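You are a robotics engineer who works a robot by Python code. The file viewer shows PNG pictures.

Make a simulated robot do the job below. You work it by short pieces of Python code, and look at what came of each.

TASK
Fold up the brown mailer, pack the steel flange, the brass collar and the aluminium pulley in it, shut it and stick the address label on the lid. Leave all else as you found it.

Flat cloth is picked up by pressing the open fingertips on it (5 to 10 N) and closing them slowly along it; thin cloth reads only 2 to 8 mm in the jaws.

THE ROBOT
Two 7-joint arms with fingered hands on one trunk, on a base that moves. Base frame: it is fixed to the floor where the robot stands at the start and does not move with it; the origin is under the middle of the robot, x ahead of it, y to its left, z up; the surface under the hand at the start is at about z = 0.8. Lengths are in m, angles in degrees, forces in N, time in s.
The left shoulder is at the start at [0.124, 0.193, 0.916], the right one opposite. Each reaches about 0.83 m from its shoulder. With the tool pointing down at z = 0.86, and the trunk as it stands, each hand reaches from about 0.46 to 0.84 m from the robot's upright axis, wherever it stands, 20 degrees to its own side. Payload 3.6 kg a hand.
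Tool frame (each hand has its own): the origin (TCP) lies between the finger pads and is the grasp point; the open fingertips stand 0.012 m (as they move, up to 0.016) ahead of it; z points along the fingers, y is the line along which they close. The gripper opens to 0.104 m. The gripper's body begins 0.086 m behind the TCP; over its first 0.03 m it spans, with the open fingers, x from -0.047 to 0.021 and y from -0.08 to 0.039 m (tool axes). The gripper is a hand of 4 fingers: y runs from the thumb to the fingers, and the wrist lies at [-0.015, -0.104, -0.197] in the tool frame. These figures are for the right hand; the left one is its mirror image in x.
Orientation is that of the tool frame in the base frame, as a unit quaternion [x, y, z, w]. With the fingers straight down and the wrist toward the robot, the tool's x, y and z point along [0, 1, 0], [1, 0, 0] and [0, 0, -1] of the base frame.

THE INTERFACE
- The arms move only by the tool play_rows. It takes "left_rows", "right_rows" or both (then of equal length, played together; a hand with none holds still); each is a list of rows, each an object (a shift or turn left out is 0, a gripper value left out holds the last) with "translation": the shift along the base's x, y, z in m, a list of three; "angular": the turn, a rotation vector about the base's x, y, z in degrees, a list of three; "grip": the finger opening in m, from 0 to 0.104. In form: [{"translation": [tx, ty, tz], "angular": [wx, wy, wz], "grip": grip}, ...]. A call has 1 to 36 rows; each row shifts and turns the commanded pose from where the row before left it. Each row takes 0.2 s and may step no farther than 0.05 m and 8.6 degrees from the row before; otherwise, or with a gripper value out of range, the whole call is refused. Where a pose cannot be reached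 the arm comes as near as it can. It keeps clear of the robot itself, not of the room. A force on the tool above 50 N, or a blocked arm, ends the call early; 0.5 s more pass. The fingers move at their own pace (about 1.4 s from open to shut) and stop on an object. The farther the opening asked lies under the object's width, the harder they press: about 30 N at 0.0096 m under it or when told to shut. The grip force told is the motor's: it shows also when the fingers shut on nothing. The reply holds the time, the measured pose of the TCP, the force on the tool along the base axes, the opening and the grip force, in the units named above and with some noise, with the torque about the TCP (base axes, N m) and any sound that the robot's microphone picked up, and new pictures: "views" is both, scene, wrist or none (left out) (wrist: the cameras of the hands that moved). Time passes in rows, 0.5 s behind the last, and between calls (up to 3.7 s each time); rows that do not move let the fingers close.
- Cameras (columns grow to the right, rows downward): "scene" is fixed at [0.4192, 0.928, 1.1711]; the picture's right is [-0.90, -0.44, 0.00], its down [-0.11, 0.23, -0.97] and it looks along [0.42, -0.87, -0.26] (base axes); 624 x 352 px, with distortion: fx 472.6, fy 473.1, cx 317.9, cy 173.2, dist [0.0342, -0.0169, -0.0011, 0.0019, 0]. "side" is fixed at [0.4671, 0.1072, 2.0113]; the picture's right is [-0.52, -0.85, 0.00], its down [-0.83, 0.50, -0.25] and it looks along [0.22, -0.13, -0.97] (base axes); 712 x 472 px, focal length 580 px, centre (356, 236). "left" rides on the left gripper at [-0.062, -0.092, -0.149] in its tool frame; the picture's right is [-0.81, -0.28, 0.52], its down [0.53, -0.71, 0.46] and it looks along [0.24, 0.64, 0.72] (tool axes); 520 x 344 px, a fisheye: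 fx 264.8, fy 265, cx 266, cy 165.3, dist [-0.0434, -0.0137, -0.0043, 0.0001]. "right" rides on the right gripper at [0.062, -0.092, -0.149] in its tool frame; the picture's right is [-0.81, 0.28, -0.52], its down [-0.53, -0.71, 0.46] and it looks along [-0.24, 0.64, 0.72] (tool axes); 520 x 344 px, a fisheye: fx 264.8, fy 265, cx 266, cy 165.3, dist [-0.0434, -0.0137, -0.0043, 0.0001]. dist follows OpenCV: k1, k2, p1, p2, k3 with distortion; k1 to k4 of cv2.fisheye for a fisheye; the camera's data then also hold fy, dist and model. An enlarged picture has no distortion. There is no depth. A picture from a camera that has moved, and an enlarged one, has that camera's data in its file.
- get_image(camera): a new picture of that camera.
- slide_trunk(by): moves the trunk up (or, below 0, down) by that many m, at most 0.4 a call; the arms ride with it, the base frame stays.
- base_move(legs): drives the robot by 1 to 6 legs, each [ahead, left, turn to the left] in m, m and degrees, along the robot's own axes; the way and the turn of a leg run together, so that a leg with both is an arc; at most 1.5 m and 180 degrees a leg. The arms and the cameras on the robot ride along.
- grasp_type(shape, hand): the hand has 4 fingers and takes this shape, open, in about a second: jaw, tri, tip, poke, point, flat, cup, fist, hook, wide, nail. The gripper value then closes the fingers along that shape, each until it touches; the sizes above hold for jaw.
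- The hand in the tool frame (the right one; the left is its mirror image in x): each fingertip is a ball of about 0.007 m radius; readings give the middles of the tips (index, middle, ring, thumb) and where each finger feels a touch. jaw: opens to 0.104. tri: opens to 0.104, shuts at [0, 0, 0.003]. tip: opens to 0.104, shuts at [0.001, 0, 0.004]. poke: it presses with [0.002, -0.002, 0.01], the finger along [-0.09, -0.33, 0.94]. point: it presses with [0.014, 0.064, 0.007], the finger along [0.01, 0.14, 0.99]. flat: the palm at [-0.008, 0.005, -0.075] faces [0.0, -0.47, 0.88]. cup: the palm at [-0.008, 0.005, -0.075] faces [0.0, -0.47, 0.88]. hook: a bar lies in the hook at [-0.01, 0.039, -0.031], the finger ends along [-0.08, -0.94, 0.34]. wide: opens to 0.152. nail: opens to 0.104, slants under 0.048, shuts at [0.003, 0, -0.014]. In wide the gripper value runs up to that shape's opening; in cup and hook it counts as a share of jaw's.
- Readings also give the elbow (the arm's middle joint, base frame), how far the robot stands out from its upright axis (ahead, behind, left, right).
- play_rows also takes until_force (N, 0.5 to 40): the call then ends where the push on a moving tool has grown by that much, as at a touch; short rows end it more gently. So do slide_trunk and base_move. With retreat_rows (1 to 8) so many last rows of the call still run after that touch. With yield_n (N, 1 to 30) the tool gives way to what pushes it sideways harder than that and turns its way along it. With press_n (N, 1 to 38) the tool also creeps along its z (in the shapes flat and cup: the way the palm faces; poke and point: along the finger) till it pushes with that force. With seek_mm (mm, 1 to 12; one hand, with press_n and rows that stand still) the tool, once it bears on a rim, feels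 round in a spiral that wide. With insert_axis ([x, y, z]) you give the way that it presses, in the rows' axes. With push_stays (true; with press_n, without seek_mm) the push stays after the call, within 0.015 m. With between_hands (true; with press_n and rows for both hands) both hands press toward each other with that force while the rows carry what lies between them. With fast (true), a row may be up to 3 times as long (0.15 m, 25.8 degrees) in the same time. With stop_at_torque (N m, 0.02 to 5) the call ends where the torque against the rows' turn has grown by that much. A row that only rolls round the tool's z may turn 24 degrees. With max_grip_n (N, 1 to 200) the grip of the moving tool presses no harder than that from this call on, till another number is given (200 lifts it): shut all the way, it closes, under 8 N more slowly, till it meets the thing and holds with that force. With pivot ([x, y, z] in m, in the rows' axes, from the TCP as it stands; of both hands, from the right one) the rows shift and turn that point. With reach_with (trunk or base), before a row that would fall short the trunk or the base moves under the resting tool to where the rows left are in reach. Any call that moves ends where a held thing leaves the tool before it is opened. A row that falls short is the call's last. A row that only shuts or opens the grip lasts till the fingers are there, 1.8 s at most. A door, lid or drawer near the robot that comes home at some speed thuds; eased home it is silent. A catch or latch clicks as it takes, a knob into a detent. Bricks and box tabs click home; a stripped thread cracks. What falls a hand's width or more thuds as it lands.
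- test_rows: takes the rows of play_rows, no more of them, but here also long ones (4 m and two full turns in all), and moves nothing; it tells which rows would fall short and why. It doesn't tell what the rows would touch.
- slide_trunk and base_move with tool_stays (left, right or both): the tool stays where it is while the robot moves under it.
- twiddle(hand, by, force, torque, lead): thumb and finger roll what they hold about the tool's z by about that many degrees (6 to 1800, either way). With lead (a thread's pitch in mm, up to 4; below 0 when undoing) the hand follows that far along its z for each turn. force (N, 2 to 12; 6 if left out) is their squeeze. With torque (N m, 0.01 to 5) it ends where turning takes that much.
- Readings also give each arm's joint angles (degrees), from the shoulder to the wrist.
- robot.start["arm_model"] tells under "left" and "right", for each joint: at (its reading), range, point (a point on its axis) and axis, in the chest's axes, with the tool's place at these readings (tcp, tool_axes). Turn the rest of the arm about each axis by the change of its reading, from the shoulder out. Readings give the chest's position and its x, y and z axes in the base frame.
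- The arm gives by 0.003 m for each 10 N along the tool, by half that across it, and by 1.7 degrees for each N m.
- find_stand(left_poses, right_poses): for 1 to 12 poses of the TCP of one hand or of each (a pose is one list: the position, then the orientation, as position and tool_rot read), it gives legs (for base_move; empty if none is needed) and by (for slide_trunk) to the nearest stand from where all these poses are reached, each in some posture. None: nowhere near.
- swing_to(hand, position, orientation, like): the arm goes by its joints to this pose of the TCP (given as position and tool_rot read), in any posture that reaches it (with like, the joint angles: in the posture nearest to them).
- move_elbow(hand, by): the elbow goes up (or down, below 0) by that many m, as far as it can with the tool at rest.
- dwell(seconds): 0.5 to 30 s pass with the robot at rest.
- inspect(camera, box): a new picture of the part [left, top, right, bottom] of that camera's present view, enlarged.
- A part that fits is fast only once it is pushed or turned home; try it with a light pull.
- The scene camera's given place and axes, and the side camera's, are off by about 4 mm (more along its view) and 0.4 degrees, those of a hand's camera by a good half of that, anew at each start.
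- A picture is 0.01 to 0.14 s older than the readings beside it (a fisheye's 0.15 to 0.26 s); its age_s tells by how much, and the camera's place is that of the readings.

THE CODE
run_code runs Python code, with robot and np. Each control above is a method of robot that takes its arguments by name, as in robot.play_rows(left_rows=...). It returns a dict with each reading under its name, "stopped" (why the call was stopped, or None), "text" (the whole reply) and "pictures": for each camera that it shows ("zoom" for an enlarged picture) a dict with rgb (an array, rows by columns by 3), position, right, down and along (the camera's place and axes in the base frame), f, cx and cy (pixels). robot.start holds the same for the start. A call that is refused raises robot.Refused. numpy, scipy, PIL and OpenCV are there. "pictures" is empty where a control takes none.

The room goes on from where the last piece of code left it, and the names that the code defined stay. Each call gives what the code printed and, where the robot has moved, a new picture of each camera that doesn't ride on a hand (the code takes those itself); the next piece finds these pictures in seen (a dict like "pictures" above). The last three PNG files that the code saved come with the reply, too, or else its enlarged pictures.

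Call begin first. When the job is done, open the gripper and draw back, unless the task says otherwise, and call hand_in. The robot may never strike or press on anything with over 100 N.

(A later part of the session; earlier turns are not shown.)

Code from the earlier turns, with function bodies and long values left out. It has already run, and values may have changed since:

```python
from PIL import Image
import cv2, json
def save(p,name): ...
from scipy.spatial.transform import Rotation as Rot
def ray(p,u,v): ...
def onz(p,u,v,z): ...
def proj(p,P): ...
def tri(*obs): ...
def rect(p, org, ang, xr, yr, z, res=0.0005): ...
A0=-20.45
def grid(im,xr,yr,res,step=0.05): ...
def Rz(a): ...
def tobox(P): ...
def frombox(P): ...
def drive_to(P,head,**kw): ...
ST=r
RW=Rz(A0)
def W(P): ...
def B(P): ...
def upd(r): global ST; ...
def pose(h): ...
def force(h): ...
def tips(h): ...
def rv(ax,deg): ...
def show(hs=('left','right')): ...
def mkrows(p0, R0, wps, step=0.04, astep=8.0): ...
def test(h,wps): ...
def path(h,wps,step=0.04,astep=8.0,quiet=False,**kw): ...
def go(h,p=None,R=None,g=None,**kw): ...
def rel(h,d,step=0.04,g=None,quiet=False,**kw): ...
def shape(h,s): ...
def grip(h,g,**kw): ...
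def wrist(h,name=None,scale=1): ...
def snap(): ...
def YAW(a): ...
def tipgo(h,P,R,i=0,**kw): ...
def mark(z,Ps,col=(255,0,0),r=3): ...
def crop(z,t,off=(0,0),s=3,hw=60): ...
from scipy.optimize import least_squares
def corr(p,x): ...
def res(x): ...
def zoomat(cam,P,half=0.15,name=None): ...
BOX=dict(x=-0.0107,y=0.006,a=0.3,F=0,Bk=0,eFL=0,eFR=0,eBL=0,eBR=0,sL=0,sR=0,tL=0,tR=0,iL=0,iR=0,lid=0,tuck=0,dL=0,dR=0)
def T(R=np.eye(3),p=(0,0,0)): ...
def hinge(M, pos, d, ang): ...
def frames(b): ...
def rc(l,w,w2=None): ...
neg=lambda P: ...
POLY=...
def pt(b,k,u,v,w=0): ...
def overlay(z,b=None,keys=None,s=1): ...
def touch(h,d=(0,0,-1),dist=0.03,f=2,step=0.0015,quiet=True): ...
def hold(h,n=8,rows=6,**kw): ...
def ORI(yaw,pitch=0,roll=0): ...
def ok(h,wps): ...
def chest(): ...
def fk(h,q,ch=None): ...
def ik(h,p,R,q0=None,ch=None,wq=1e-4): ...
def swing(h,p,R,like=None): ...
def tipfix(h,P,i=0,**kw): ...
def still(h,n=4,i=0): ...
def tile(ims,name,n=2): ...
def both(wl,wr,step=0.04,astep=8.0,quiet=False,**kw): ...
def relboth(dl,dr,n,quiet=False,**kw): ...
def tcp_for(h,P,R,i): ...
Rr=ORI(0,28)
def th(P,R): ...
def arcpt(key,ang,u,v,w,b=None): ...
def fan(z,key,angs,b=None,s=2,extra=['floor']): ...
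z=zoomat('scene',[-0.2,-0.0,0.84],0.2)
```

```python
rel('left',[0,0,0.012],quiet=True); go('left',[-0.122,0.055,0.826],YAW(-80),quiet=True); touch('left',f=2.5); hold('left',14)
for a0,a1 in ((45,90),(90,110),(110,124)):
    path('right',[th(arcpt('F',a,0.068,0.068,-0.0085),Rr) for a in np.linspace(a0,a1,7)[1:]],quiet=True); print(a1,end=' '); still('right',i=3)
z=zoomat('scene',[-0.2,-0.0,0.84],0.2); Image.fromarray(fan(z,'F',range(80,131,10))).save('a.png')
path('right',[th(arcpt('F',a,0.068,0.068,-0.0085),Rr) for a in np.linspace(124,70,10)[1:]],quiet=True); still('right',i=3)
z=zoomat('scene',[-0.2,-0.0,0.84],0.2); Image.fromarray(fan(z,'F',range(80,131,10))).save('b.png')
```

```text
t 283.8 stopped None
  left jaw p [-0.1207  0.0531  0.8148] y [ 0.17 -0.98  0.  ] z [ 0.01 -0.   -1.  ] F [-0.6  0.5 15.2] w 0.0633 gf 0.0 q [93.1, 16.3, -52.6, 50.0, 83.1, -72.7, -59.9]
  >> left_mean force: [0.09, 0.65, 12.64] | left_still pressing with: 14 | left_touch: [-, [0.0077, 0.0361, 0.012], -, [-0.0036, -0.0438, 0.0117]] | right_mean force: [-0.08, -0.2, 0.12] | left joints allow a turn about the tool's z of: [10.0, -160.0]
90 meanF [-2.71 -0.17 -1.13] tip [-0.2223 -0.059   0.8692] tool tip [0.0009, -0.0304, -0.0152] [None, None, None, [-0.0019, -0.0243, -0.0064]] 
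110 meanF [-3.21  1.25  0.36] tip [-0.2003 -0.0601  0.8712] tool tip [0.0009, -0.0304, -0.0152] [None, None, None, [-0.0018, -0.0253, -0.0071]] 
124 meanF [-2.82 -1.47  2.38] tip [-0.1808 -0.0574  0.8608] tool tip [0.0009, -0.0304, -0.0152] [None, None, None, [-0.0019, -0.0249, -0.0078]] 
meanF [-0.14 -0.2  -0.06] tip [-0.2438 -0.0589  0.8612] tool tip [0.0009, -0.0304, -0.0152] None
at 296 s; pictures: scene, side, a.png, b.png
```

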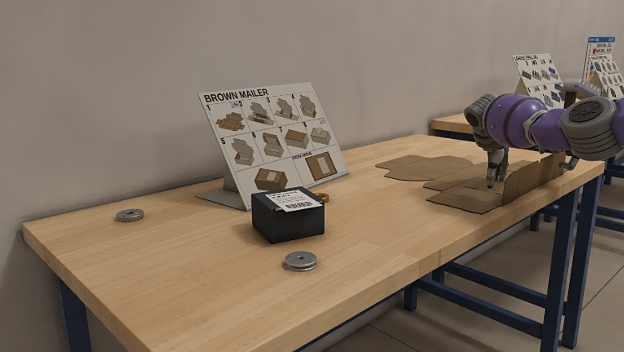

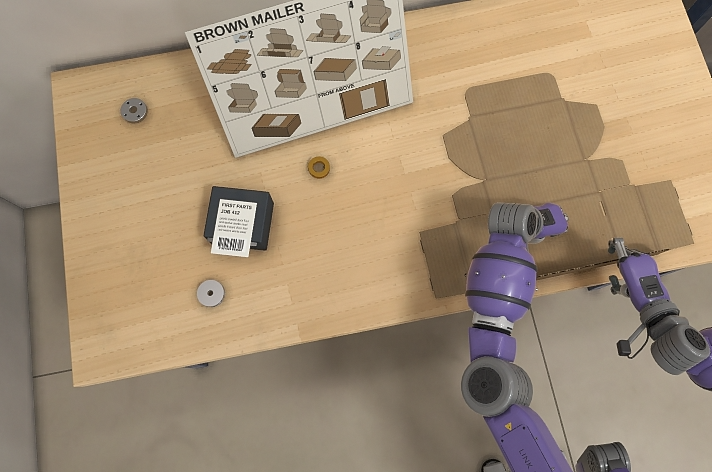

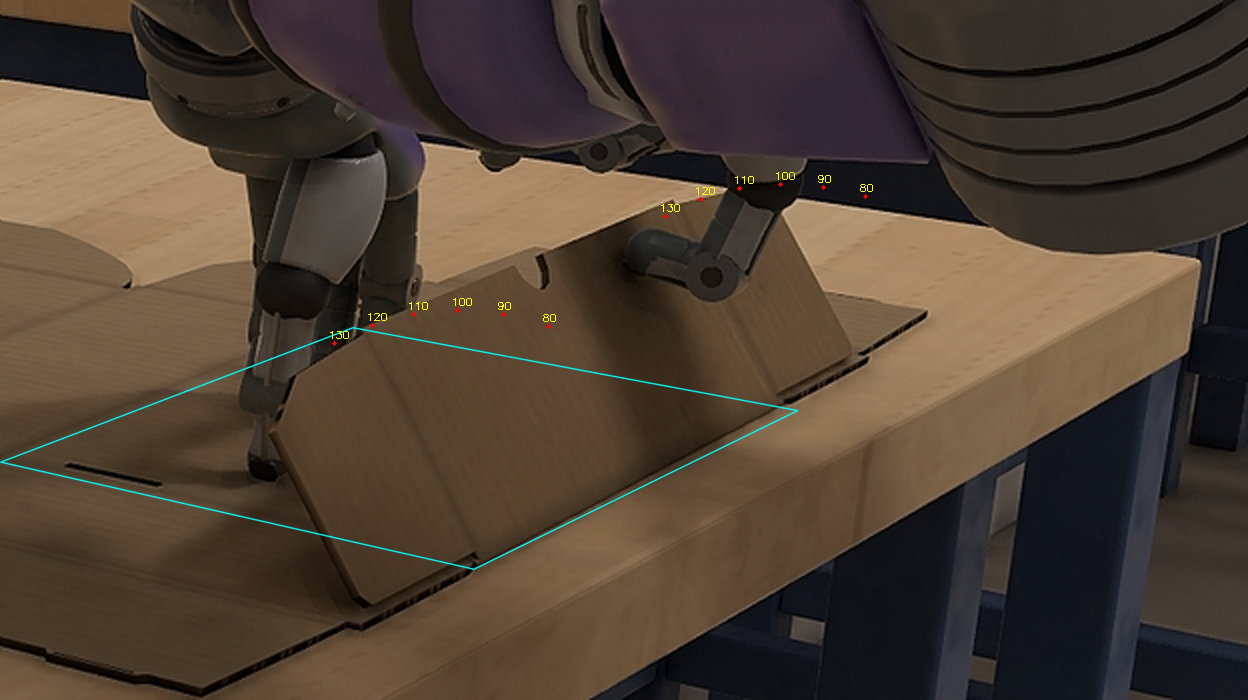

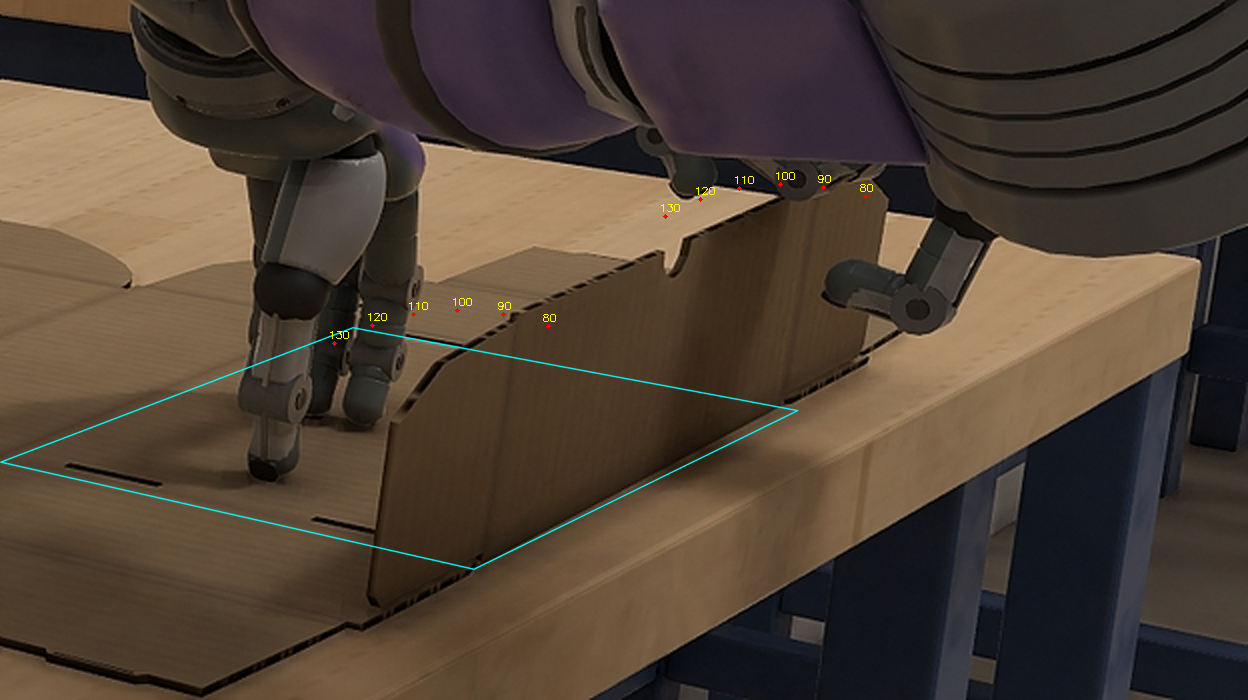

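```python
BOX.update(x=-0.131,y=0.009,a=0.6)
path('right',[th(arcpt('F',a,0.068,0.068,-0.0085),Rr) for a in list(np.linspace(70,125,10)[1:])+[125,125]+list(np.linspace(125,72,8)[1:])],quiet=True)
rel('right',[0.02,0,0.06],quiet=True); go('right',[-0.15,-0.3,1.0],ORI(30,10),quiet=True)
rel('left',[0,0,0.13],quiet=True); go('left',[-0.2,0.38,1.02],ORI(-30),quiet=True)
BOX['F']=90
SH={'jaw':lambda g:[[0.006,0.007+g/2,0.004],[-0.011,0.007+g/2,0.004],[-0.028,0.008+g/2,0],[0,-0.008-g/2,0.003]],
    'nail':lambda g:[[0.001,0.007+g/2,-0.014],[-0.009,-0.004,-0.047],[-0.025,-0.007,-0.055],[0.001,-0.008-g/2,-0.0148]],
    'tip':lambda g:[[0.001,0.007+g/2,0.004],[-0.009,-0.004,-0.047],[-0.025,-0.007,-0.055],[0.001,-0.008-g/2,0.003]],
    'poke':lambda g:[[0.002,0.0,0.003],[-0.0095,-0.004,-0.046],[-0.025,-0.007,-0.054],[0.008,-0.002,-0.04]],
    'point':lambda g:[[0.014,0.063,0.0],[-0.0095,-0.007,-0.054],[-0.025,-0.011,-0.056],[0.018,0.034,-0.028]],
    'flat':lambda g:[[0.012,0.096,-0.025],[-0.0105,0.106,-0.019],[-0.033,0.097,-0.024],[0.04,0.057,-0.047]]}
def ftips(h,s,g=0): return np.array(SH[s](g))*([1,1,1] if h=='right' else [-1,1,1])
from scipy.optimize import brentq
def arcchain(a,b,L,bulge,n=9):
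    d=np.linalg.norm(b-a); e=(b-a)/d
    if d>=L*0.999: return np.linspace(a,b,n)
    t=brentq(lambda t:np.sin(t)/t-d/L,1e-3,3.1); r=L/(2*t); nb=np.cross(bulge,e); nb/=np.linalg.norm(nb)
    return np.array([(a+b)/2+e*r*np.sin(s)+nb*r*(np.cos(s)-np.cos(t)) for s in np.linspace(-t,t,n)])
def hand_local(h,ft):
    m=np.array([1,1,1.]) if h=='right' else np.array([-1,1,1.]); ft=np.array(ft)*m; S=[]
    for nm,mcp,L,t in zip(('idx','mid','ring'),([0.007,0.034,-0.083],[-0.011,0.038,-0.086],[-0.03,0.033,-0.086]),(0.089,0.096,0.091),ft):
        c=arcchain(np.array(mcp),t,L,np.array([-1.,0,0]))
        S+=[(nm+('tip' if i==8 else ''),p,0.007 if i>=7 else 0.0095) for i,p in enumerate(c)]
    c=arcchain(np.array([0.0,-0.037,-0.098]),ft[3],0.104,np.array([1.,0,0]))
    S+=[('th'+('tip' if i==8 else ''),p,[0.016,0.016,0.015,0.012,0.01,0.009,0.009,0.008,0.007][i]) for i,p in enumerate(c)]
    for x in (-0.027,0.005):
        for t in np.linspace(0,1,5): S.append(('palm',np.array([x,0.025,-0.092])*(1-t)+np.array([x*0.6-0.006,-0.045,-0.128])*t,0.017))
    S+=[('flange',np.array([-0.015,-0.066,-0.152]),0.038),('wrist',np.array([-0.015,-0.104,-0.197]),0.052),('cam',np.array([0.066,-0.098,-0.158]),0.02),('cam',np.array([0.04,-0.085,-0.16]),0.01)]
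    return [s[0] for s in S],np.array([s[1] for s in S])*m,np.array([s[2] for s in S])
def spheres(h,p,R,ft,elbow=None):
    n,c,r=hand_local(h,ft); c=c@R.T+p
    if elbow is not None:
        w=c[n.index('wrist')]; e=(elbow-w); 
        ex=[(w+e*t,rr) for t,rr in ((0.25,0.058),(0.42,0.068),(0.6,0.05),(0.8,0.045),(1,0.058))]
        n=n+['fore']*5; c=np.vstack([c,[a for a,b in ex]]); r=np.r_[r,[b for a,b in ex]]
    return n,c,r
def polydist(P,poly):
    poly=np.array(poly); Q=P[:,:2]; d=np.full(len(P),9.); ins=np.zeros(len(P),bool)
    for a,b in zip(poly,np.roll(poly,-1,0)):
        t=np.clip((Q-a)@(b-a)/((b-a)@(b-a)),0,1); d=np.minimum(d,np.linalg.norm(Q-a-t[:,None]*(b-a),axis=1))
        with np.errstate(all='ignore'): ins^=((a[1]>Q[:,1])!=(b[1]>Q[:,1]))&(Q[:,0]<(b[0]-a[0])*(Q[:,1]-a[1])/(b[1]-a[1])+a[0])
    d[ins]=0; return np.hypot(d,P[:,2])
def clear(S,b,lim=0.008,table=True):
    n,c,r=S; f=frames(b); out={}
    for k in POLY:
        L=(c-f[k][:3,3])@f[k][:3,:3]; d=polydist(L,POLY[k])-r-0.0015
        for i in np.where(d<lim)[0]: out[(k,n[i])]=min(out.get((k,n[i]),9),d[i])
    if table:
        d=np.hypot(np.maximum(-0.246-c[:,0],0),np.maximum(c[:,2]-0.8,0))-r
        for i in np.where(d<lim)[0]: out[('table',n[i])]=min(out.get(('table',n[i]),9),d[i])
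    return ' '.join('%s/%s:%d'%(k[0],k[1],round(v*1000)) for k,v in sorted(out.items(),key=lambda kv:kv[1]))
def sdist(S1,S2):
    d=np.linalg.norm(S1[1][:,None]-S2[1][None],axis=2)-S1[2][:,None]-S2[2][None]; i,j=np.unravel_index(d.argmin(),d.shape); return S1[0][i],S2[0][j],round(d.min(),3)
def now(h): return spheres(h,*pose(h),ST[h+'_fingertips'],W(ST[h+'_elbow']))
def drawS(im,z,S,s=1):
    for c,r in zip(S[1],S[2]):
        uv=proj(z,B(c))[0]*s; d=(B(c)-z['position'])@z['along']; cv2.circle(im,(int(uv[0]),int(uv[1])),int(r/d*z['f']*s),(0,255,0),1)
    return im
z=zoomat('scene',pose('left')[0]+[-0.1,0,0.08],0.3); Image.fromarray(drawS(overlay(z,keys=['floor'],s=2),z,now('left'),2)).save('b.png')
z=zoomat('side',[-0.07,0,0.8],0.38); Image.fromarray(overlay(z,s=2)).save('a.png')
```

```text
at 308 s; pictures: scene, side, b.png, a.png
```

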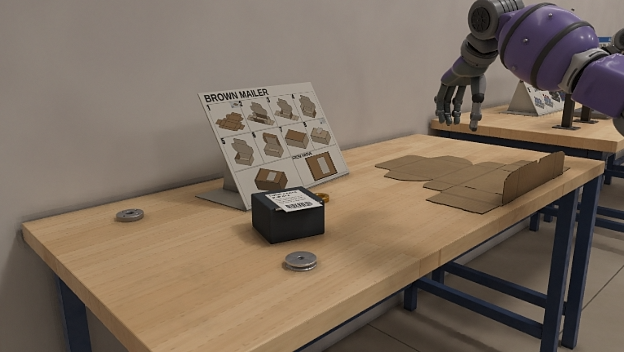

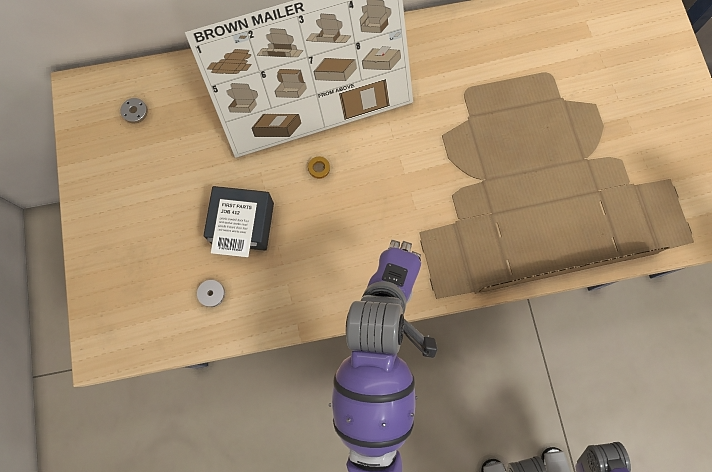

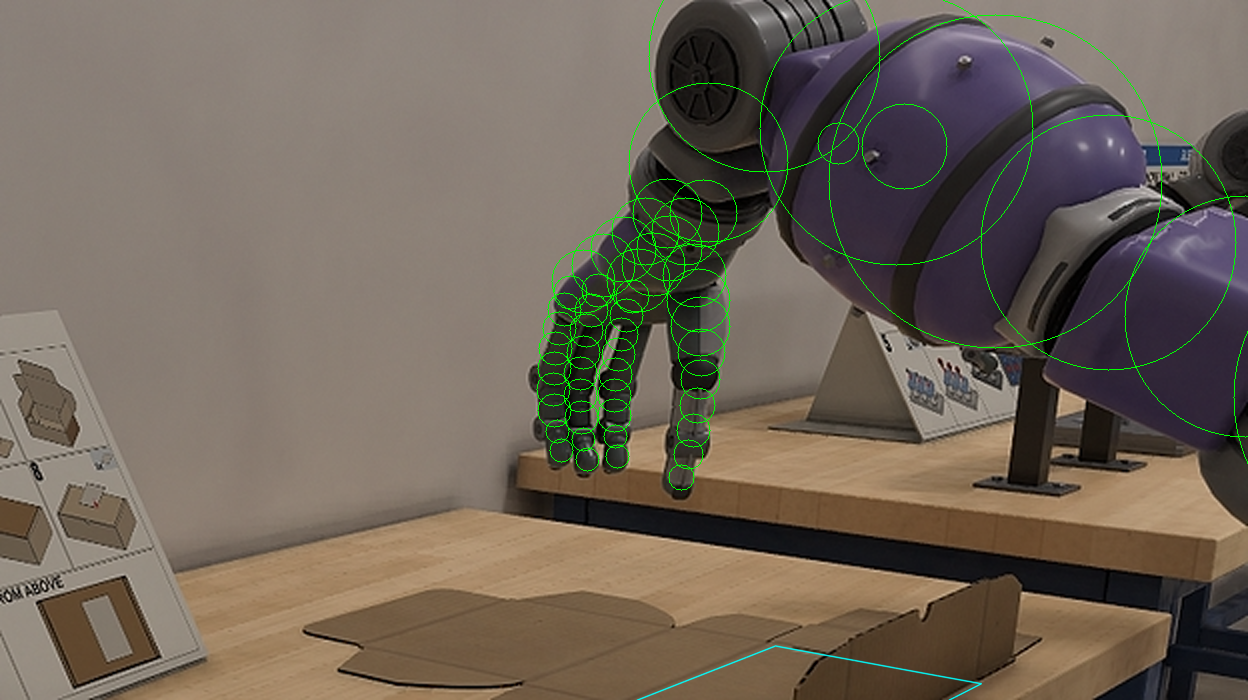

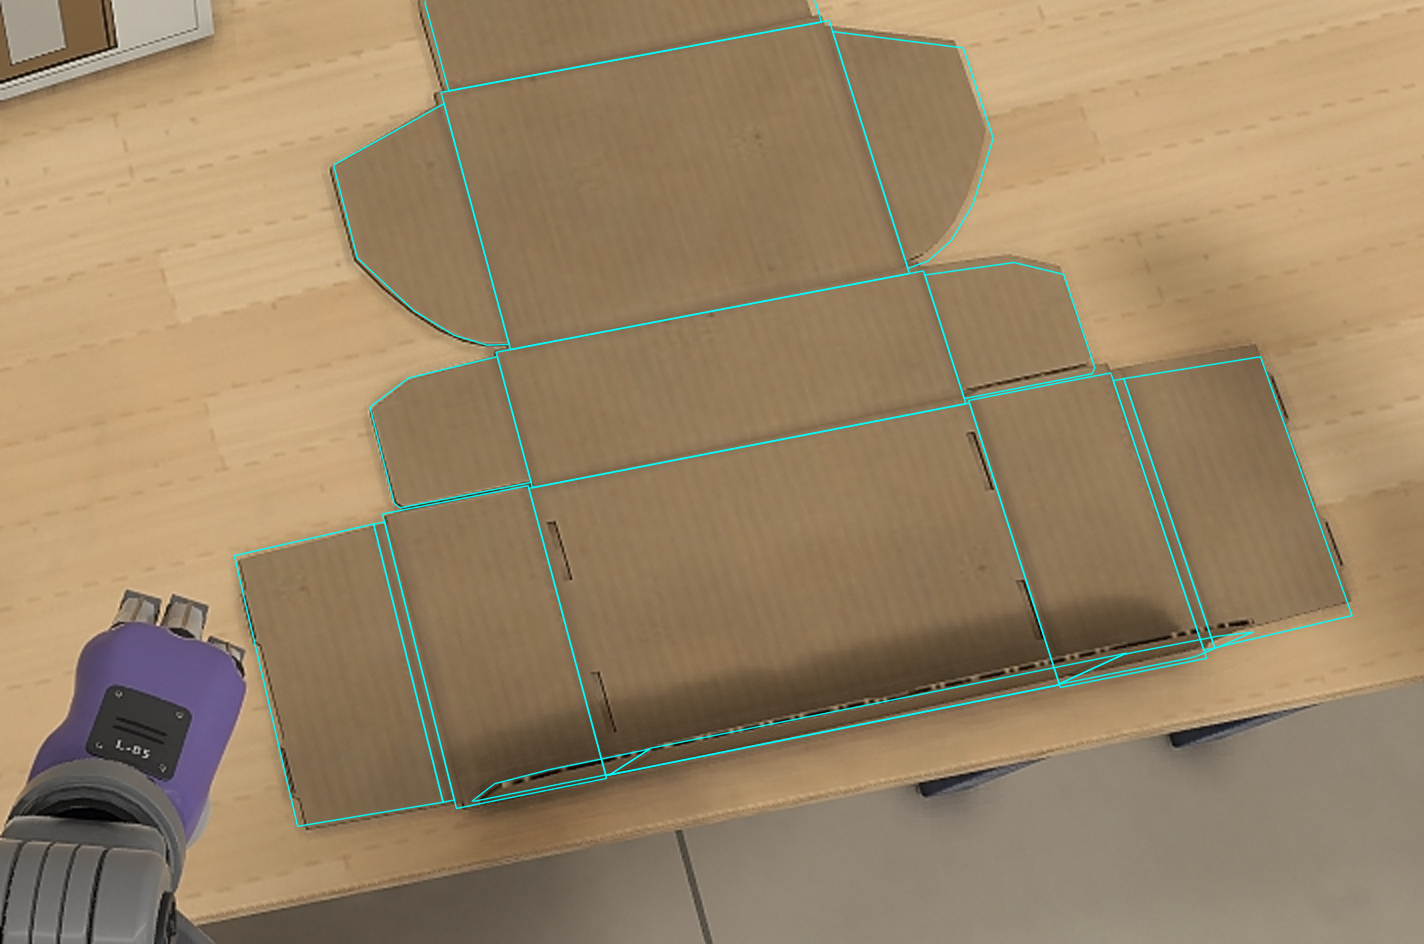

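```python
def fit(obs,keys,b=None,upd_=True):
    b=dict(b or BOX)
    def f(x):
        bb=dict(b); bb.update(zip(keys,x)); r=[]
        for z,s,u,v,k,pu,pv in obs:
            r+=list((proj(z,B(pt(bb,k,pu,pv)))[0]-((np.array([u,v])+0.5)/s-0.5))/z['f']*1300)
        return np.array(r)
    s=least_squares(f,[b[k] for k in keys],x_scale=[0.001 if k in 'xy' else 1 for k in keys]); b.update(zip(keys,[float(a) for a in s.x]))
    print({k:round(b[k],4) for k in keys},f(s.x).round(1))
    if upd_: BOX.update(b)
    return b
fit([(z,2,1254,345,'iR',0.0765,0.0735),(z,2,1349,602,'iR',0.0765,-0.0735),(z,2,236,559,'iL',0.0765,-0.0735),(z,2,302,828,'iL',0.0765,0.0735),(z,2,329,167,'dL',0.069,-0.124),(z,2,1126,646,'F',0.078,0.1205),(z,2,650,749,'F',0.078,-0.1205)],['x','y','a','F'])
def P7(p,R): return B(p).tolist()+Rot.from_matrix(RW@R).as_quat().tolist()
L1=([-0.21,-0.03,0.86],ORI(0)); L2=([-0.19,-0.03,0.99],ORI(0,0,-8)); R1=([0.16,-0.14,0.81],ORI(0,-15))
r=robot.find_stand(left_poses=[P7(*L1),P7(*L2)],right_poses=[P7(*R1)]); print(r['text'])
def chest_at(X,Y,head,z):
    # rough chest pose for a stand
    pit=np.interp(z,[0.93,1.147,1.23],[42.3,28.3,23.1]); ah=np.interp(z,[0.93,1.147,1.23],[0.116,0.057,0.04])
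    R=rv('z',head); return np.array([X,Y,z])+R@[ah,0,0], R@rv('y',pit)
print(chest(),chest_at(-0.75,0,0,1.147))
for st in [(-0.52,0,15,1.147),(-0.54,0,20,1.147),(-0.52,0,20,1.2),(-0.54,-0.05,25,1.147)]:
    ch=chest_at(*st); print(st)
    for h,(p,R) in (('left',L1),('left',L2),('right',R1)):
        q,e1,e2=ik(h,np.array(p),R,q0=[85,50,-50,100,60,-70,20],ch=ch); print('   ',h,q.round(),round(e1,3),round(e2,1))
```

```text
{'x': -0.1287, 'y': 0.0087, 'a': 1.4241, 'F': 89.2995} [ 0.5  0.3  0.5  0.5 -1.5 -0.2 -0.8  0.3 -1.2 -0.4  0.3  0.   2.1 -0.7]
legs: [[0.225, -0.075, 0.0], [0.0, 0.0, 30.0]]
by: -0.1
(array([-0.697 , -0.0017,  1.1469]), array([[ 0.8635,  0.0047,  0.5043],
       [-0.004 ,  1.    , -0.0024],
       [-0.5043,  0.0001,  0.8635]])) (array([-0.693,  0.   ,  1.147]), array([[ 0.8805,  0.    ,  0.4741],
       [ 0.    ,  1.    ,  0.    ],
       [-0.4741,  0.    ,  0.8805]]))
(-0.52, 0, 15, 1.147)
    left [  97.    0.  -97.  132.   34. -113.  107.] 0.0 0.0
    left [ 110.    2.  -75.  135.   55. -113.  106.] 0.0 0.0
    right [ 86.  43. -54.  72.  51. -76.  36.] 0.0 0.0
(-0.54, 0, 20, 1.147)
    left [  88.   -2.  -90.  126.   26. -113.   90.] 0.0 0.0
    left [ 104.   -2.  -72.  129.   49. -113.   95.] 0.0 0.0
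    right [ 84.  48. -52.  70.  53. -74.  35.] 0.0 0.0
(-0.52, 0, 20, 1.2)
    left [  61.    2.  -86.  124.    2. -111.   70.] 0.0 0.0
    left [  96.    1.  -81.  132.   41. -109.   97.] 0.0 0.0
    right [ 76.  47. -54.  68.  51. -68.  37.] 0.0 0.0
(-0.54, -0.05, 25, 1.147)
    left [  77.    3.  -83.  131.   18. -113.   73.] 0.0 0.0
    left [  99.    1.  -67.  132.   47. -113.   85.] 0.0 0.0
    right [ 82.  51. -51.  74.  52. -76.  42.] 0.0 0.0
at 308 s; pictures: scene, side
```

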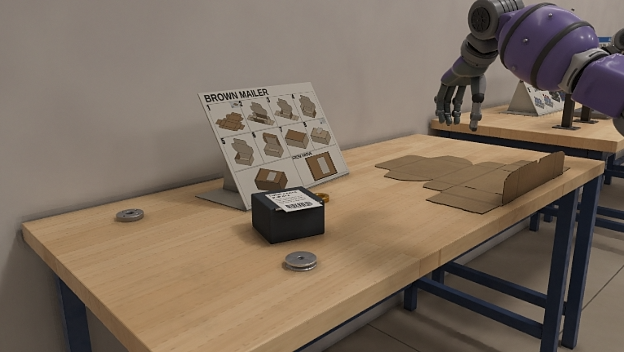

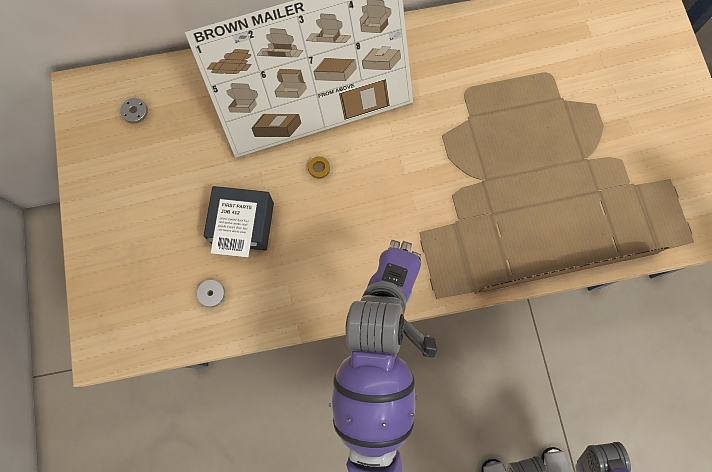

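```python
def stand(X,Y,hd,**kw):
    r=upd(drive_to(B([X,Y,0]),A0+hd,**kw)); print('stand',W(list(ST['robot x, y, heading'][:2])+[0])[:2],round(ST['robot x, y, heading'][2]-A0,1),ST['stopped'])
stand(-0.58,-0.07,20); show()
grip('left',0.05)
wp=[([-0.15,0.15,0.97],ORI(0)),([-0.208,-0.025,0.92],ORI(1.4)),([-0.208,-0.025,0.858],None)]
ok('left',wp+[([-0.19,-0.025,0.99],ORI(0,0,-8))])
ok('right',[([0.17,-0.15,0.92],ORI(0,-15)),([0.17,-0.14,0.81],None)])
```

```text
stand [-0.5779 -0.0691] 19.9 None
t 310.5 stopped None
  left jaw p [-0.1915  0.4796  1.0188] y [ 0.98 -0.17 -0.  ] z [-0. -0. -1.] F [ 0.7 -0.7  0.6] w 0.0606 gf 0.1 q [91.0, 65.8, -33.8, 86.6, 86.5, -82.2, -16.6]
  right nail p [ 0.0919 -0.1372  0.9977] y [0.63 0.76 0.17] z [ 0.11  0.13 -0.99] F [-0.1  0.5 -1. ] w 0.0443 gf 0.1 q [86.3, 56.8, -33.4, 91.3, 77.7, -70.1, -8.8]
left w 0.0494 gf 0.1 [[-0.0062, 0.0306, 0.0043], [0.0112, 0.0314, 0.0039], [0.0264, 0.0341, 0.0001], [-0.0004, -0.0326, 0.0028]]
every row is in reach
every row is in reach
at 311 s; pictures: scene, side
```

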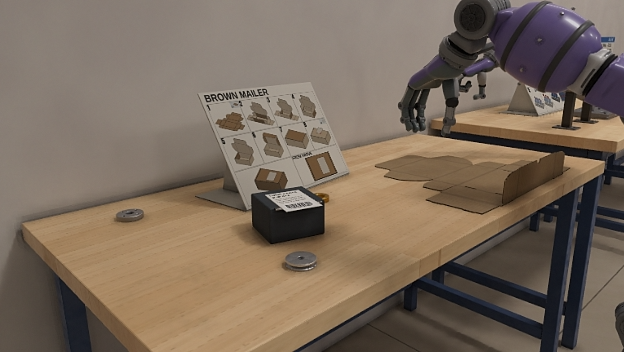

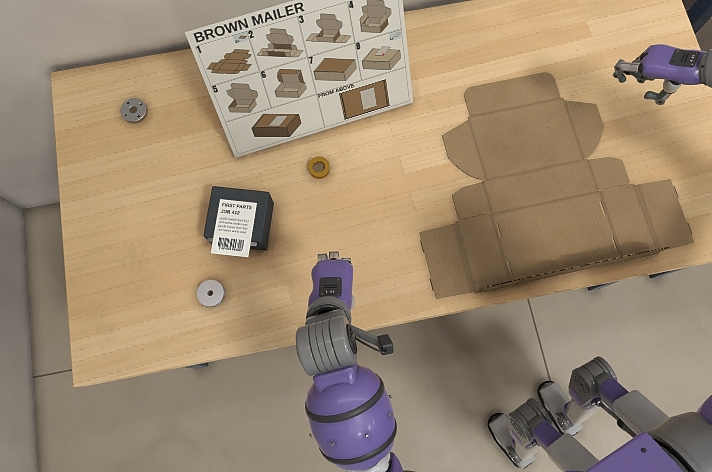

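```python
go('right',[0.17,-0.2,0.98],ORI(0,-10),quiet=True)
path('left',[([-0.15,0.15,0.97],ORI(0)),([-0.207,-0.025,0.92],ORI(1.4)),([-0.207,-0.025,0.858],None)])
grip('left',0.0,max_grip_n=15); still('left')
print(ST['left_touch'])
go('left',[-0.203,-0.025,0.90],ORI(1.4,5,-2),step=0.01,quiet=True); still('left')
go('left',[-0.195,-0.025,0.98],ORI(1.4,10,-8),step=0.01,quiet=True); still('left',8); show('left')
z=zoomat('scene',[0.03,0,0.88],0.33,'a.png'); wrist('right','b.png',2)
```

```text
t 317.7 stopped None
  left jaw p [-0.2069 -0.0247  0.8573] y [ 1.    0.03 -0.  ] z [-0. -0. -1.] F [-0.1 -0.8  0.1] w 0.0494 gf 0.0 q [103.9, 12.3, -95.0, 128.0, 35.3, -97.0, 93.9]
  >> left joints allow a turn about the tool's z of: [250.0, -80.0]
left w 0.0002 gf 14.6 [[-0.0062, 0.0046, 0.0034], [0.0108, 0.0045, 0.0046], [0.0281, 0.0039, 0.0014], [0.0003, -0.0093, 0.0027]]
meanF [ 0.07 -0.36 -0.27] tip [-0.2022 -0.031   0.8537] tool tip [-0.0062, 0.0046, 0.0034] [[-0.0059, 0.0003, 0.0038], [0.0098, -0.0012, 0.004], [0.0276, -0.0007, 0.002], [0.0004, -0.0022, 0.003]] 
[[-0.0059, 0.0003, 0.0038], [0.0098, -0.0012, 0.004], [0.0276, -0.0007, 0.002], [0.0004, -0.0022, 0.003]]
meanF [-0.11 -0.11 -0.41] tip [-0.1976 -0.032   0.8983] tool tip [-0.0062, 0.0046, 0.0034] [[-0.0074, 0.0004, 0.0047], [0.0115, -0.0011, 0.003], [0.0284, -0.0021, 0.001], [-0.0005, -0.0032, 0.0033]] 
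meanF [ 0.   -0.04 -0.78] tip [-0.188  -0.0296  0.9773] tool tip [-0.0051, 0.0064, 0.0041] [[-0.0064, 0.0007, 0.0024], [0.0105, -0.0003, 0.0029], [0.0275, -0.0036, -0.0003], [0.0009, -0.0026, 0.0041]] 
t 326.9 stopped None
  left jaw p [-0.195  -0.0242  0.9795] y [0.98 0.03 0.17] z [ 0.18 -0.14 -0.97] F [-0.6 -0.4 -0.8] w 0.0002 gf 14.7 q [111.3, 15.8, -80.5, 137.3, 40.8, -100.0, 94.9]
  >> left_mean force: [-0.01, -0.04, -0.78] | left_touch: [[-0.0064, 0.0007, 0.0024], [0.0105, -0.0003, 0.0029], [0.0275, -0.0036, -0.0003], [0.0009, -0.0026, 0.0041]] | right_mean force: [0.24, -0.04, 0.01] | left joints allow a turn about the tool's z of: [260.0, -70.0]
at 327 s; pictures: scene, side, a.png, b.png
```

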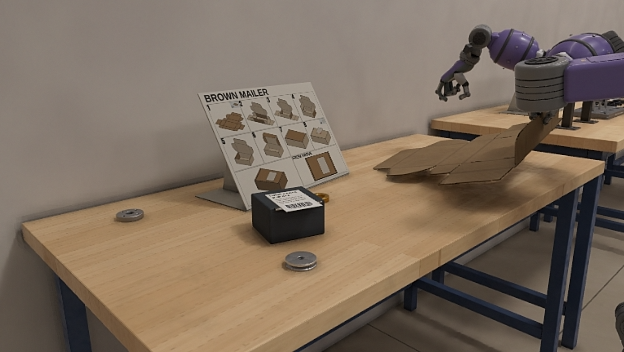

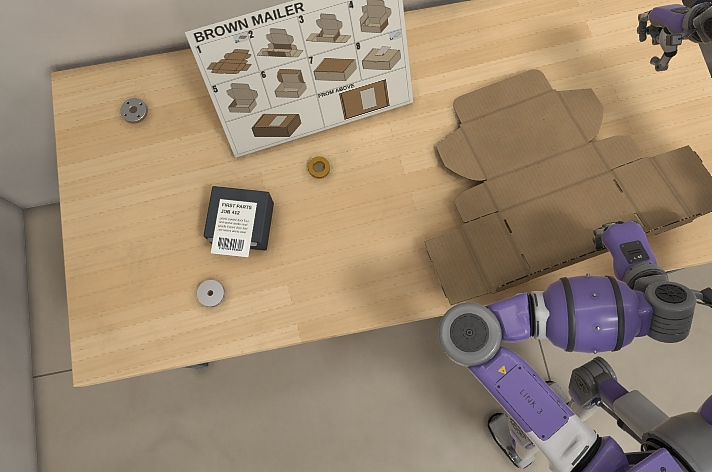

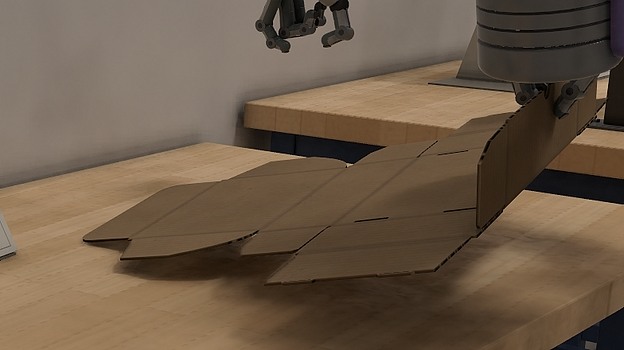

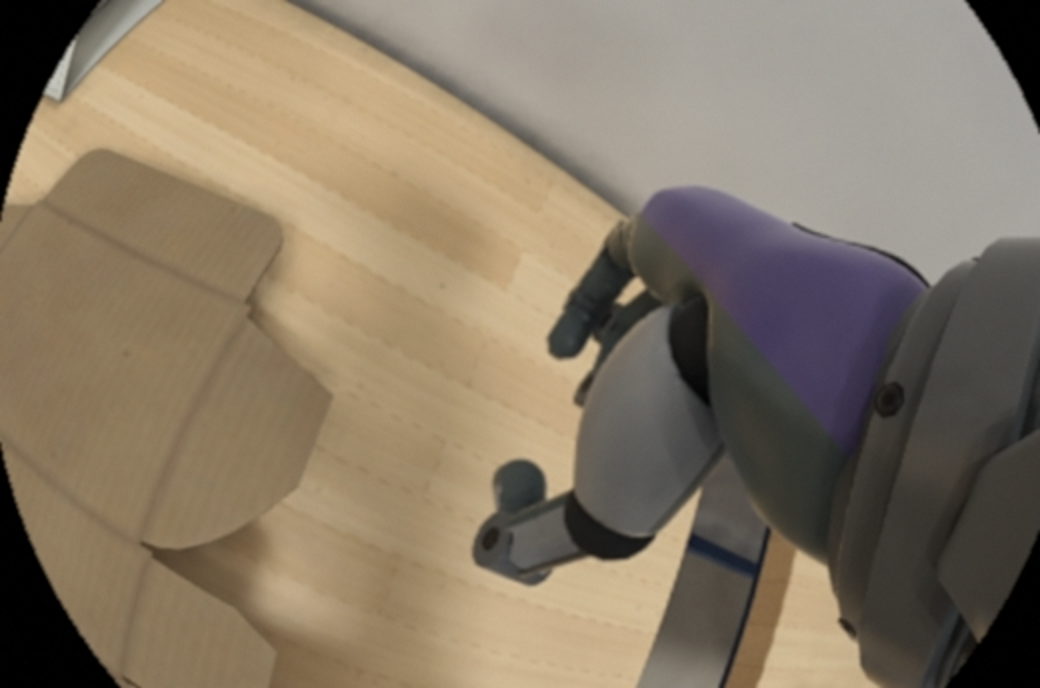

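```python
pw=wrist('right'); zs=zoomat('side',[0.12,-0.03,0.83],0.2,'a.png'); zc=zoomat('scene',[0.12,-0.03,0.83],0.2,'b.png')
```

```text
at 327 s; pictures: a.png, b.png
```

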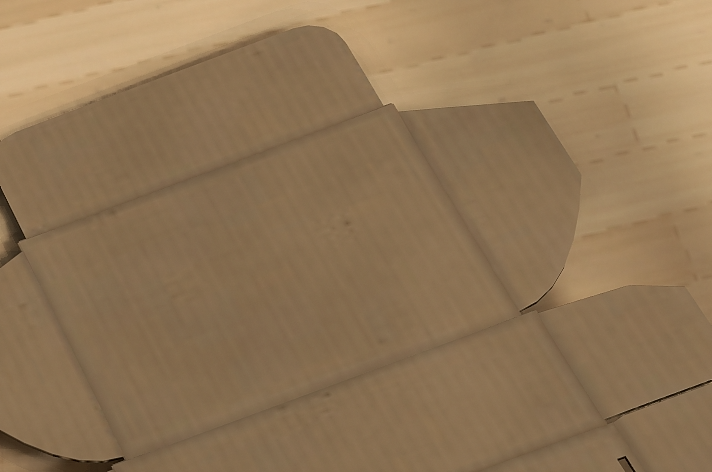

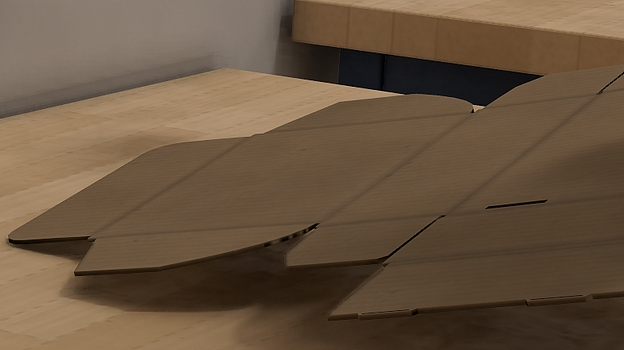

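```python
for nm,a,b,c in [('dust corner',(533,101),(337,102),(332/2,396/2)),('dust root',(399,111),(265,133),(251/2,314/2)),('dust near',(581,176),(408,95),(296/2,489/2))]:
    X,e=tri((zs,*a),(zc,*b)); X2,e2=tri((zs,*a),(zc,*b),(pw,*c)); print(nm,W(X),np.round(e,4),W(X2),np.round(e2,4))
BOX.update(z=0.8014,pit=0,rol=0)
def frames(b):
    f={}; f['floor']=T(rv('z',b['a'])@rv('y',b.get('pit',0))@rv('x',b.get('rol',0)),(b['x'],b['y'],b.get('z',0.8014)))
    f['F']=hinge(f['floor'],(-0.079,0),180,b['F']); f['Bk']=hinge(f['floor'],(0.079,0),0,b['Bk'])
    f['eFR']=hinge(f['F'],(0,0.1205),90,b['eFR']); f['eFL']=hinge(f['F'],(0,-0.1205),-90,b['eFL'])
    f['eBL']=hinge(f['Bk'],(0,0.1205),90,b['eBL']); f['eBR']=hinge(f['Bk'],(0,-0.1205),-90,b['eBR'])
    for s,sg in (('L',1),('R',-1)):
        f['s'+s]=hinge(f['floor'],(0,sg*0.1225),sg*90,b['s'+s]); f['t'+s]=hinge(f['s'+s],(0.080,0),0,b['t'+s]); f['i'+s]=hinge(f['t'+s],(0.006,0),0,b['i'+s])
    f['lid']=hinge(f['Bk'],(0.078,0),0,b['lid']); f['tuck']=hinge(f['lid'],(0.155,0),0,b['tuck'])
    f['dL']=hinge(f['lid'],(0,0.1125),90,b['dL']); f['dR']=hinge(f['lid'],(0,-0.1125),-90,b['dR'])
    return f
def fit(obs,keys,b=None,upd_=True):
    b=dict(b or BOX)
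    def f(x):
        bb=dict(b); bb.update(zip(keys,x)); r=[]
        for z,s,u,v,k,pu,pv in obs:
            P=B(pt(bb,k,pu,pv)); r+=list((proj(z,P)[0]-((np.array([u,v])+0.5)/s-0.5))/z['f']*1000*np.linalg.norm(P-z['position']))
        return np.array(r)
    s=least_squares(f,[b[k] for k in keys],x_scale=[0.001 if k in ('x','y','z') else 1 for k in keys]); b.update(zip(keys,[float(a) for a in s.x]))
    print({k:round(b[k],4) for k in keys},f(s.x).round(1))
    if upd_: BOX.update(b)
    return b
bl=fit([(zs,1,533,101,'dR',0.069,0.124),(zc,1,337,102,'dR',0.069,0.124),(zs,1,393,104,'lid',0.155,-0.1125),(zs,1,18,241,'lid',0.155,0.1125),(zc,1,92,238,'lid',0.155,0.1125),(zs,1,521,313,'lid',0,-0.1125),(zs,1,122,459,'lid',0,0.1125),(zc,1,318,225,'lid',0,0.1125),(zc,1,444,216,'floor',0.079,0.1225),(zs,1,607,421,'floor',0.079,-0.1225),(zc,1,76,273,'dL',0.069,-0.124),(zc,1,329,317,'iL',0.0765,-0.0735)],['x','y','z','a','pit','rol','Bk','lid'],upd_=False)
```

```text
dust corner [ 0.1718 -0.1362  0.8567] [0.0008 0.0008] [ 0.1724 -0.1364  0.8566] [0.0013 0.0003 0.001 ]
dust root [ 0.1844 -0.0678  0.8437] [0.0006 0.0006] [ 0.1871 -0.069   0.8431] [0.0018 0.0021 0.0033]
dust near [ 0.1198 -0.1426  0.8675] [0.0025 0.0025] [ 0.1191 -0.1428  0.8676] [0.0018 0.0032 0.0013]
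{'x': -0.1262, 'y': 0.0075, 'z': 0.8989, 'a': 6.9709, 'pit': 13.2715, 'rol': -6.8222, 'Bk': -0.5762, 'lid': 1.2172} [ 0.2 -0.9  1.1  0.6 -0.9 -1.  -0.8  0.6 -3.9  1.   0.2  0.9  1.5  1.   1.9 -1.4  1.4 -0.2  2.4  0.8 -2.6  0.6 -1.2  0.3]
at 327 s; pictures: none, as the robot has not moved
```

```python
fN=ftips('right','nail',0.044)
Rh=ORI(80,22)
Pin=pt(bl,'dR',0.052,0.100,-0.014); Pout=pt(bl,'dR',0.088,0.100,-0.016); print(Pin,Pout)
for P in (Pout+[0,0,0.05],Pout,Pin): print(clear(spheres('right',*th(P,Rh),fN),bl))
b=dict(BOX); b.update(x=-0.127,y=0.0075,a=7)
axY=rv('z',7)@[0,1,0]
for Bk,lid,dR,roll in ((15,5,10,0),(30,12,15,15),(50,18,15,38),(70,18,15,58)):
    b.update(Bk=Bk,lid=lid,dR=dR); P=pt(b,'dR',0.052,0.10,-0.0085); R=rv(axY,-roll)@Rh
    q,e1,e2=ik('right',*th(P,R)); el=fk('right',q)[2][3]
    print(Bk,P,q.round(),round(e1,3),el,clear(spheres('right',*th(P,R),fN,el),b))
wp=[th(Pout+[0,-0.01,0.08],Rh),th(Pout,Rh),th(Pin,Rh)]
if ok('right',wp):
    path('right',wp[:2],step=0.02); print(clear(now('right'),bl,0.02)); path('right',wp[2:],step=0.006); still('right',i=3)
wrist('right','a.png',2)
```

```text
[ 0.1436 -0.1257  0.8457] [ 0.1486 -0.1613  0.8479]

dR/idxtip:6
dR/th:4 dR/thtip:6 dR/idxtip:8
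15 [ 0.1394 -0.1262  0.8564] [ 89.  28. -14.  32.  85. -79. -82.] 0.0 [-0.1574 -0.2696  1.0201] dR/th:-1 dR/thtip:0 dR/idxtip:6 lid/idxtip:7
30 [ 0.1088 -0.1297  0.9112] [ 70.  38. -11.  72.  90. -70. -72.] 0.0 [-0.2073 -0.3379  0.9682] dR/th:-1 dR/thtip:0 dR/idxtip:8
50 [ 0.0536 -0.1365  0.9558] [ 49.  55.  -9. 102. 102. -43. -79.] 0.0 [-0.2742 -0.4315  0.9771] dR/th:-1 dR/thtip:0 dR/idxtip:7 lid/idxtip:7
70 [-0.0038 -0.1435  0.9748] [ 72.  87. -63. 120.  47.  15. -26.] 0.0 [-0.3007 -0.5025  1.1184] dR/th:-1 dR/thtip:0 dR/idxtip:7 lid/idxtip:7
right hand would fall short: row 2 (row 2: the arm is stretched; short by 0.01 m and 0.0 degrees; another posture of the arm reaches the last pose; with reach_with the robot looks for a place from which the rows are in reach)
at 327 s; pictures: scene, side, a.png
```

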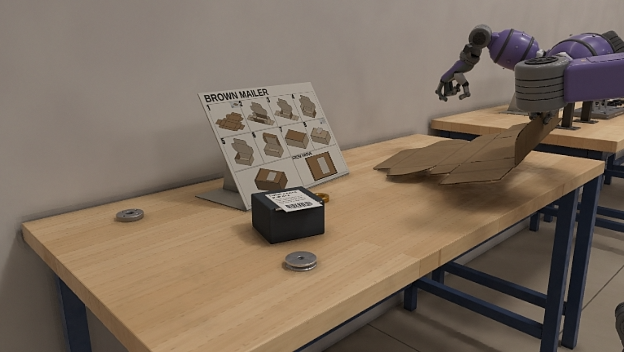

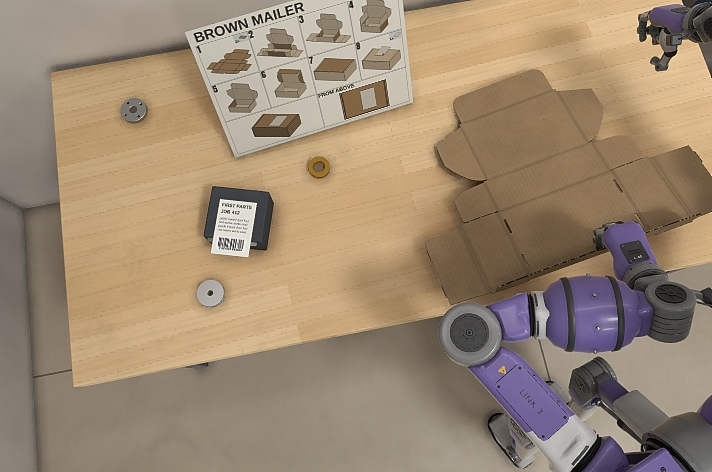

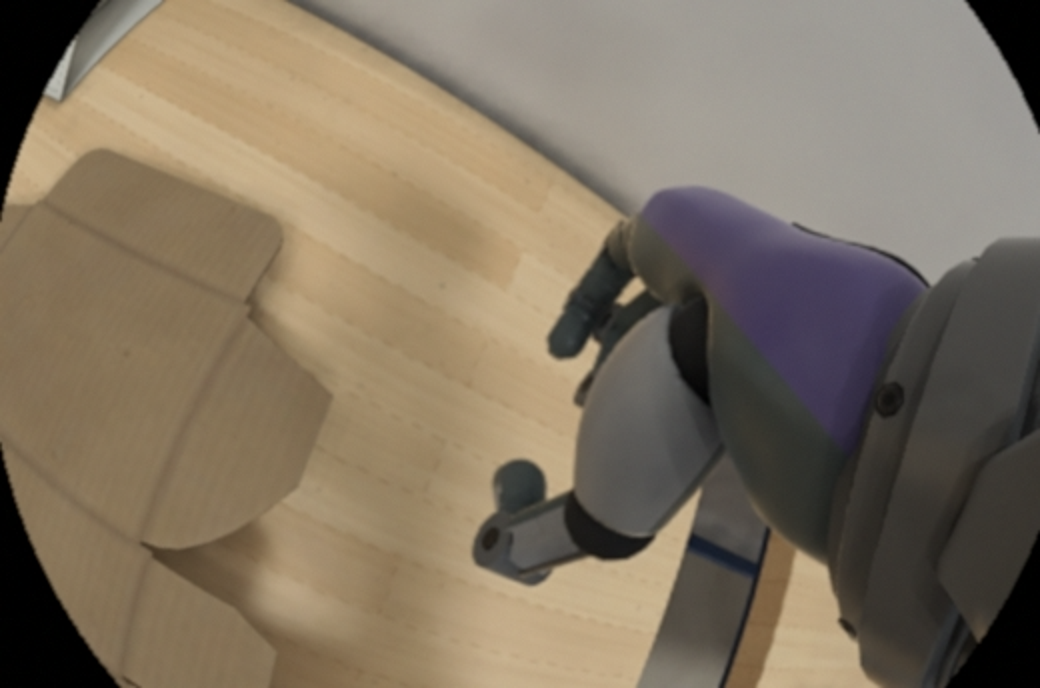

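```python
Rh=ORI(70,25)
Pin=pt(bl,'dR',0.053,0.093,-0.0145); Pout=pt(bl,'dR',0.088,0.088,-0.016); print(Pin,Pout)
for P in (Pout+[0,0,0.05],Pout,Pin): print(clear(spheres('right',*th(P,Rh),fN),bl))
wp=[th(Pout+[0,-0.01,0.08],Rh),th(Pout,Rh),th(Pin,Rh)]
if ok('right',wp):
    path('right',wp[:2],step=0.02); print(clear(now('right'),bl,0.02),W(ST['right_elbow'])); path('right',wp[2:],step=0.006); still('right',i=3)
wrist('right','a.png',2)
```

```text
[ 0.1369 -0.1275  0.8469] [ 0.1369 -0.1627  0.8506]


dR/th:6 dR/thtip:6
every row is in reach
t 330.5 stopped None
  right nail p [ 0.1489 -0.1328  0.8491] y [0.31 0.85 0.42] z [ 0.14  0.39 -0.91] F [-0.6 -1.   0.2] w 0.0443 gf 0.0 q [78.6, 38.5, -22.1, 47.6, 99.2, -66.4, -73.0]
  >> left_touch: [[-0.0049, 0.0004, 0.003], [0.0097, -0.0004, 0.003], [0.0272, -0.003, -0.0018], [0.0012, -0.003, 0.0037]] | right joints allow a turn about the tool's z of: [180.0, -10.0]
dR/idxtip:10 iR/fore:14 dR/thtip:17 dR/mid:18 dR/idx:19 [-0.1865 -0.3291  0.9949]
t 332.1 stopped None
  right nail p [ 0.1486 -0.0957  0.8468] y [0.31 0.85 0.43] z [ 0.14  0.4  -0.9 ] F [ 0.4 -0.3  0.2] w 0.0443 gf 0.1 q [79.2, 36.7, -25.9, 49.8, 99.7, -62.1, -70.2]
  >> left_touch: [[-0.0049, 0.0011, 0.0021], [0.0098, -0.0017, 0.0028], [0.0265, -0.0033, -0.0004], [0.0012, -0.0028, 0.0039]] | right joints allow a turn about the tool's z of: [180.0, -20.0]
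meanF [ 0.11 -0.16 -0.06] tip [ 0.1357 -0.1267  0.8472] tool tip [0.0015, -0.0298, -0.0149] None
at 333 s; pictures: scene, side, a.png
```

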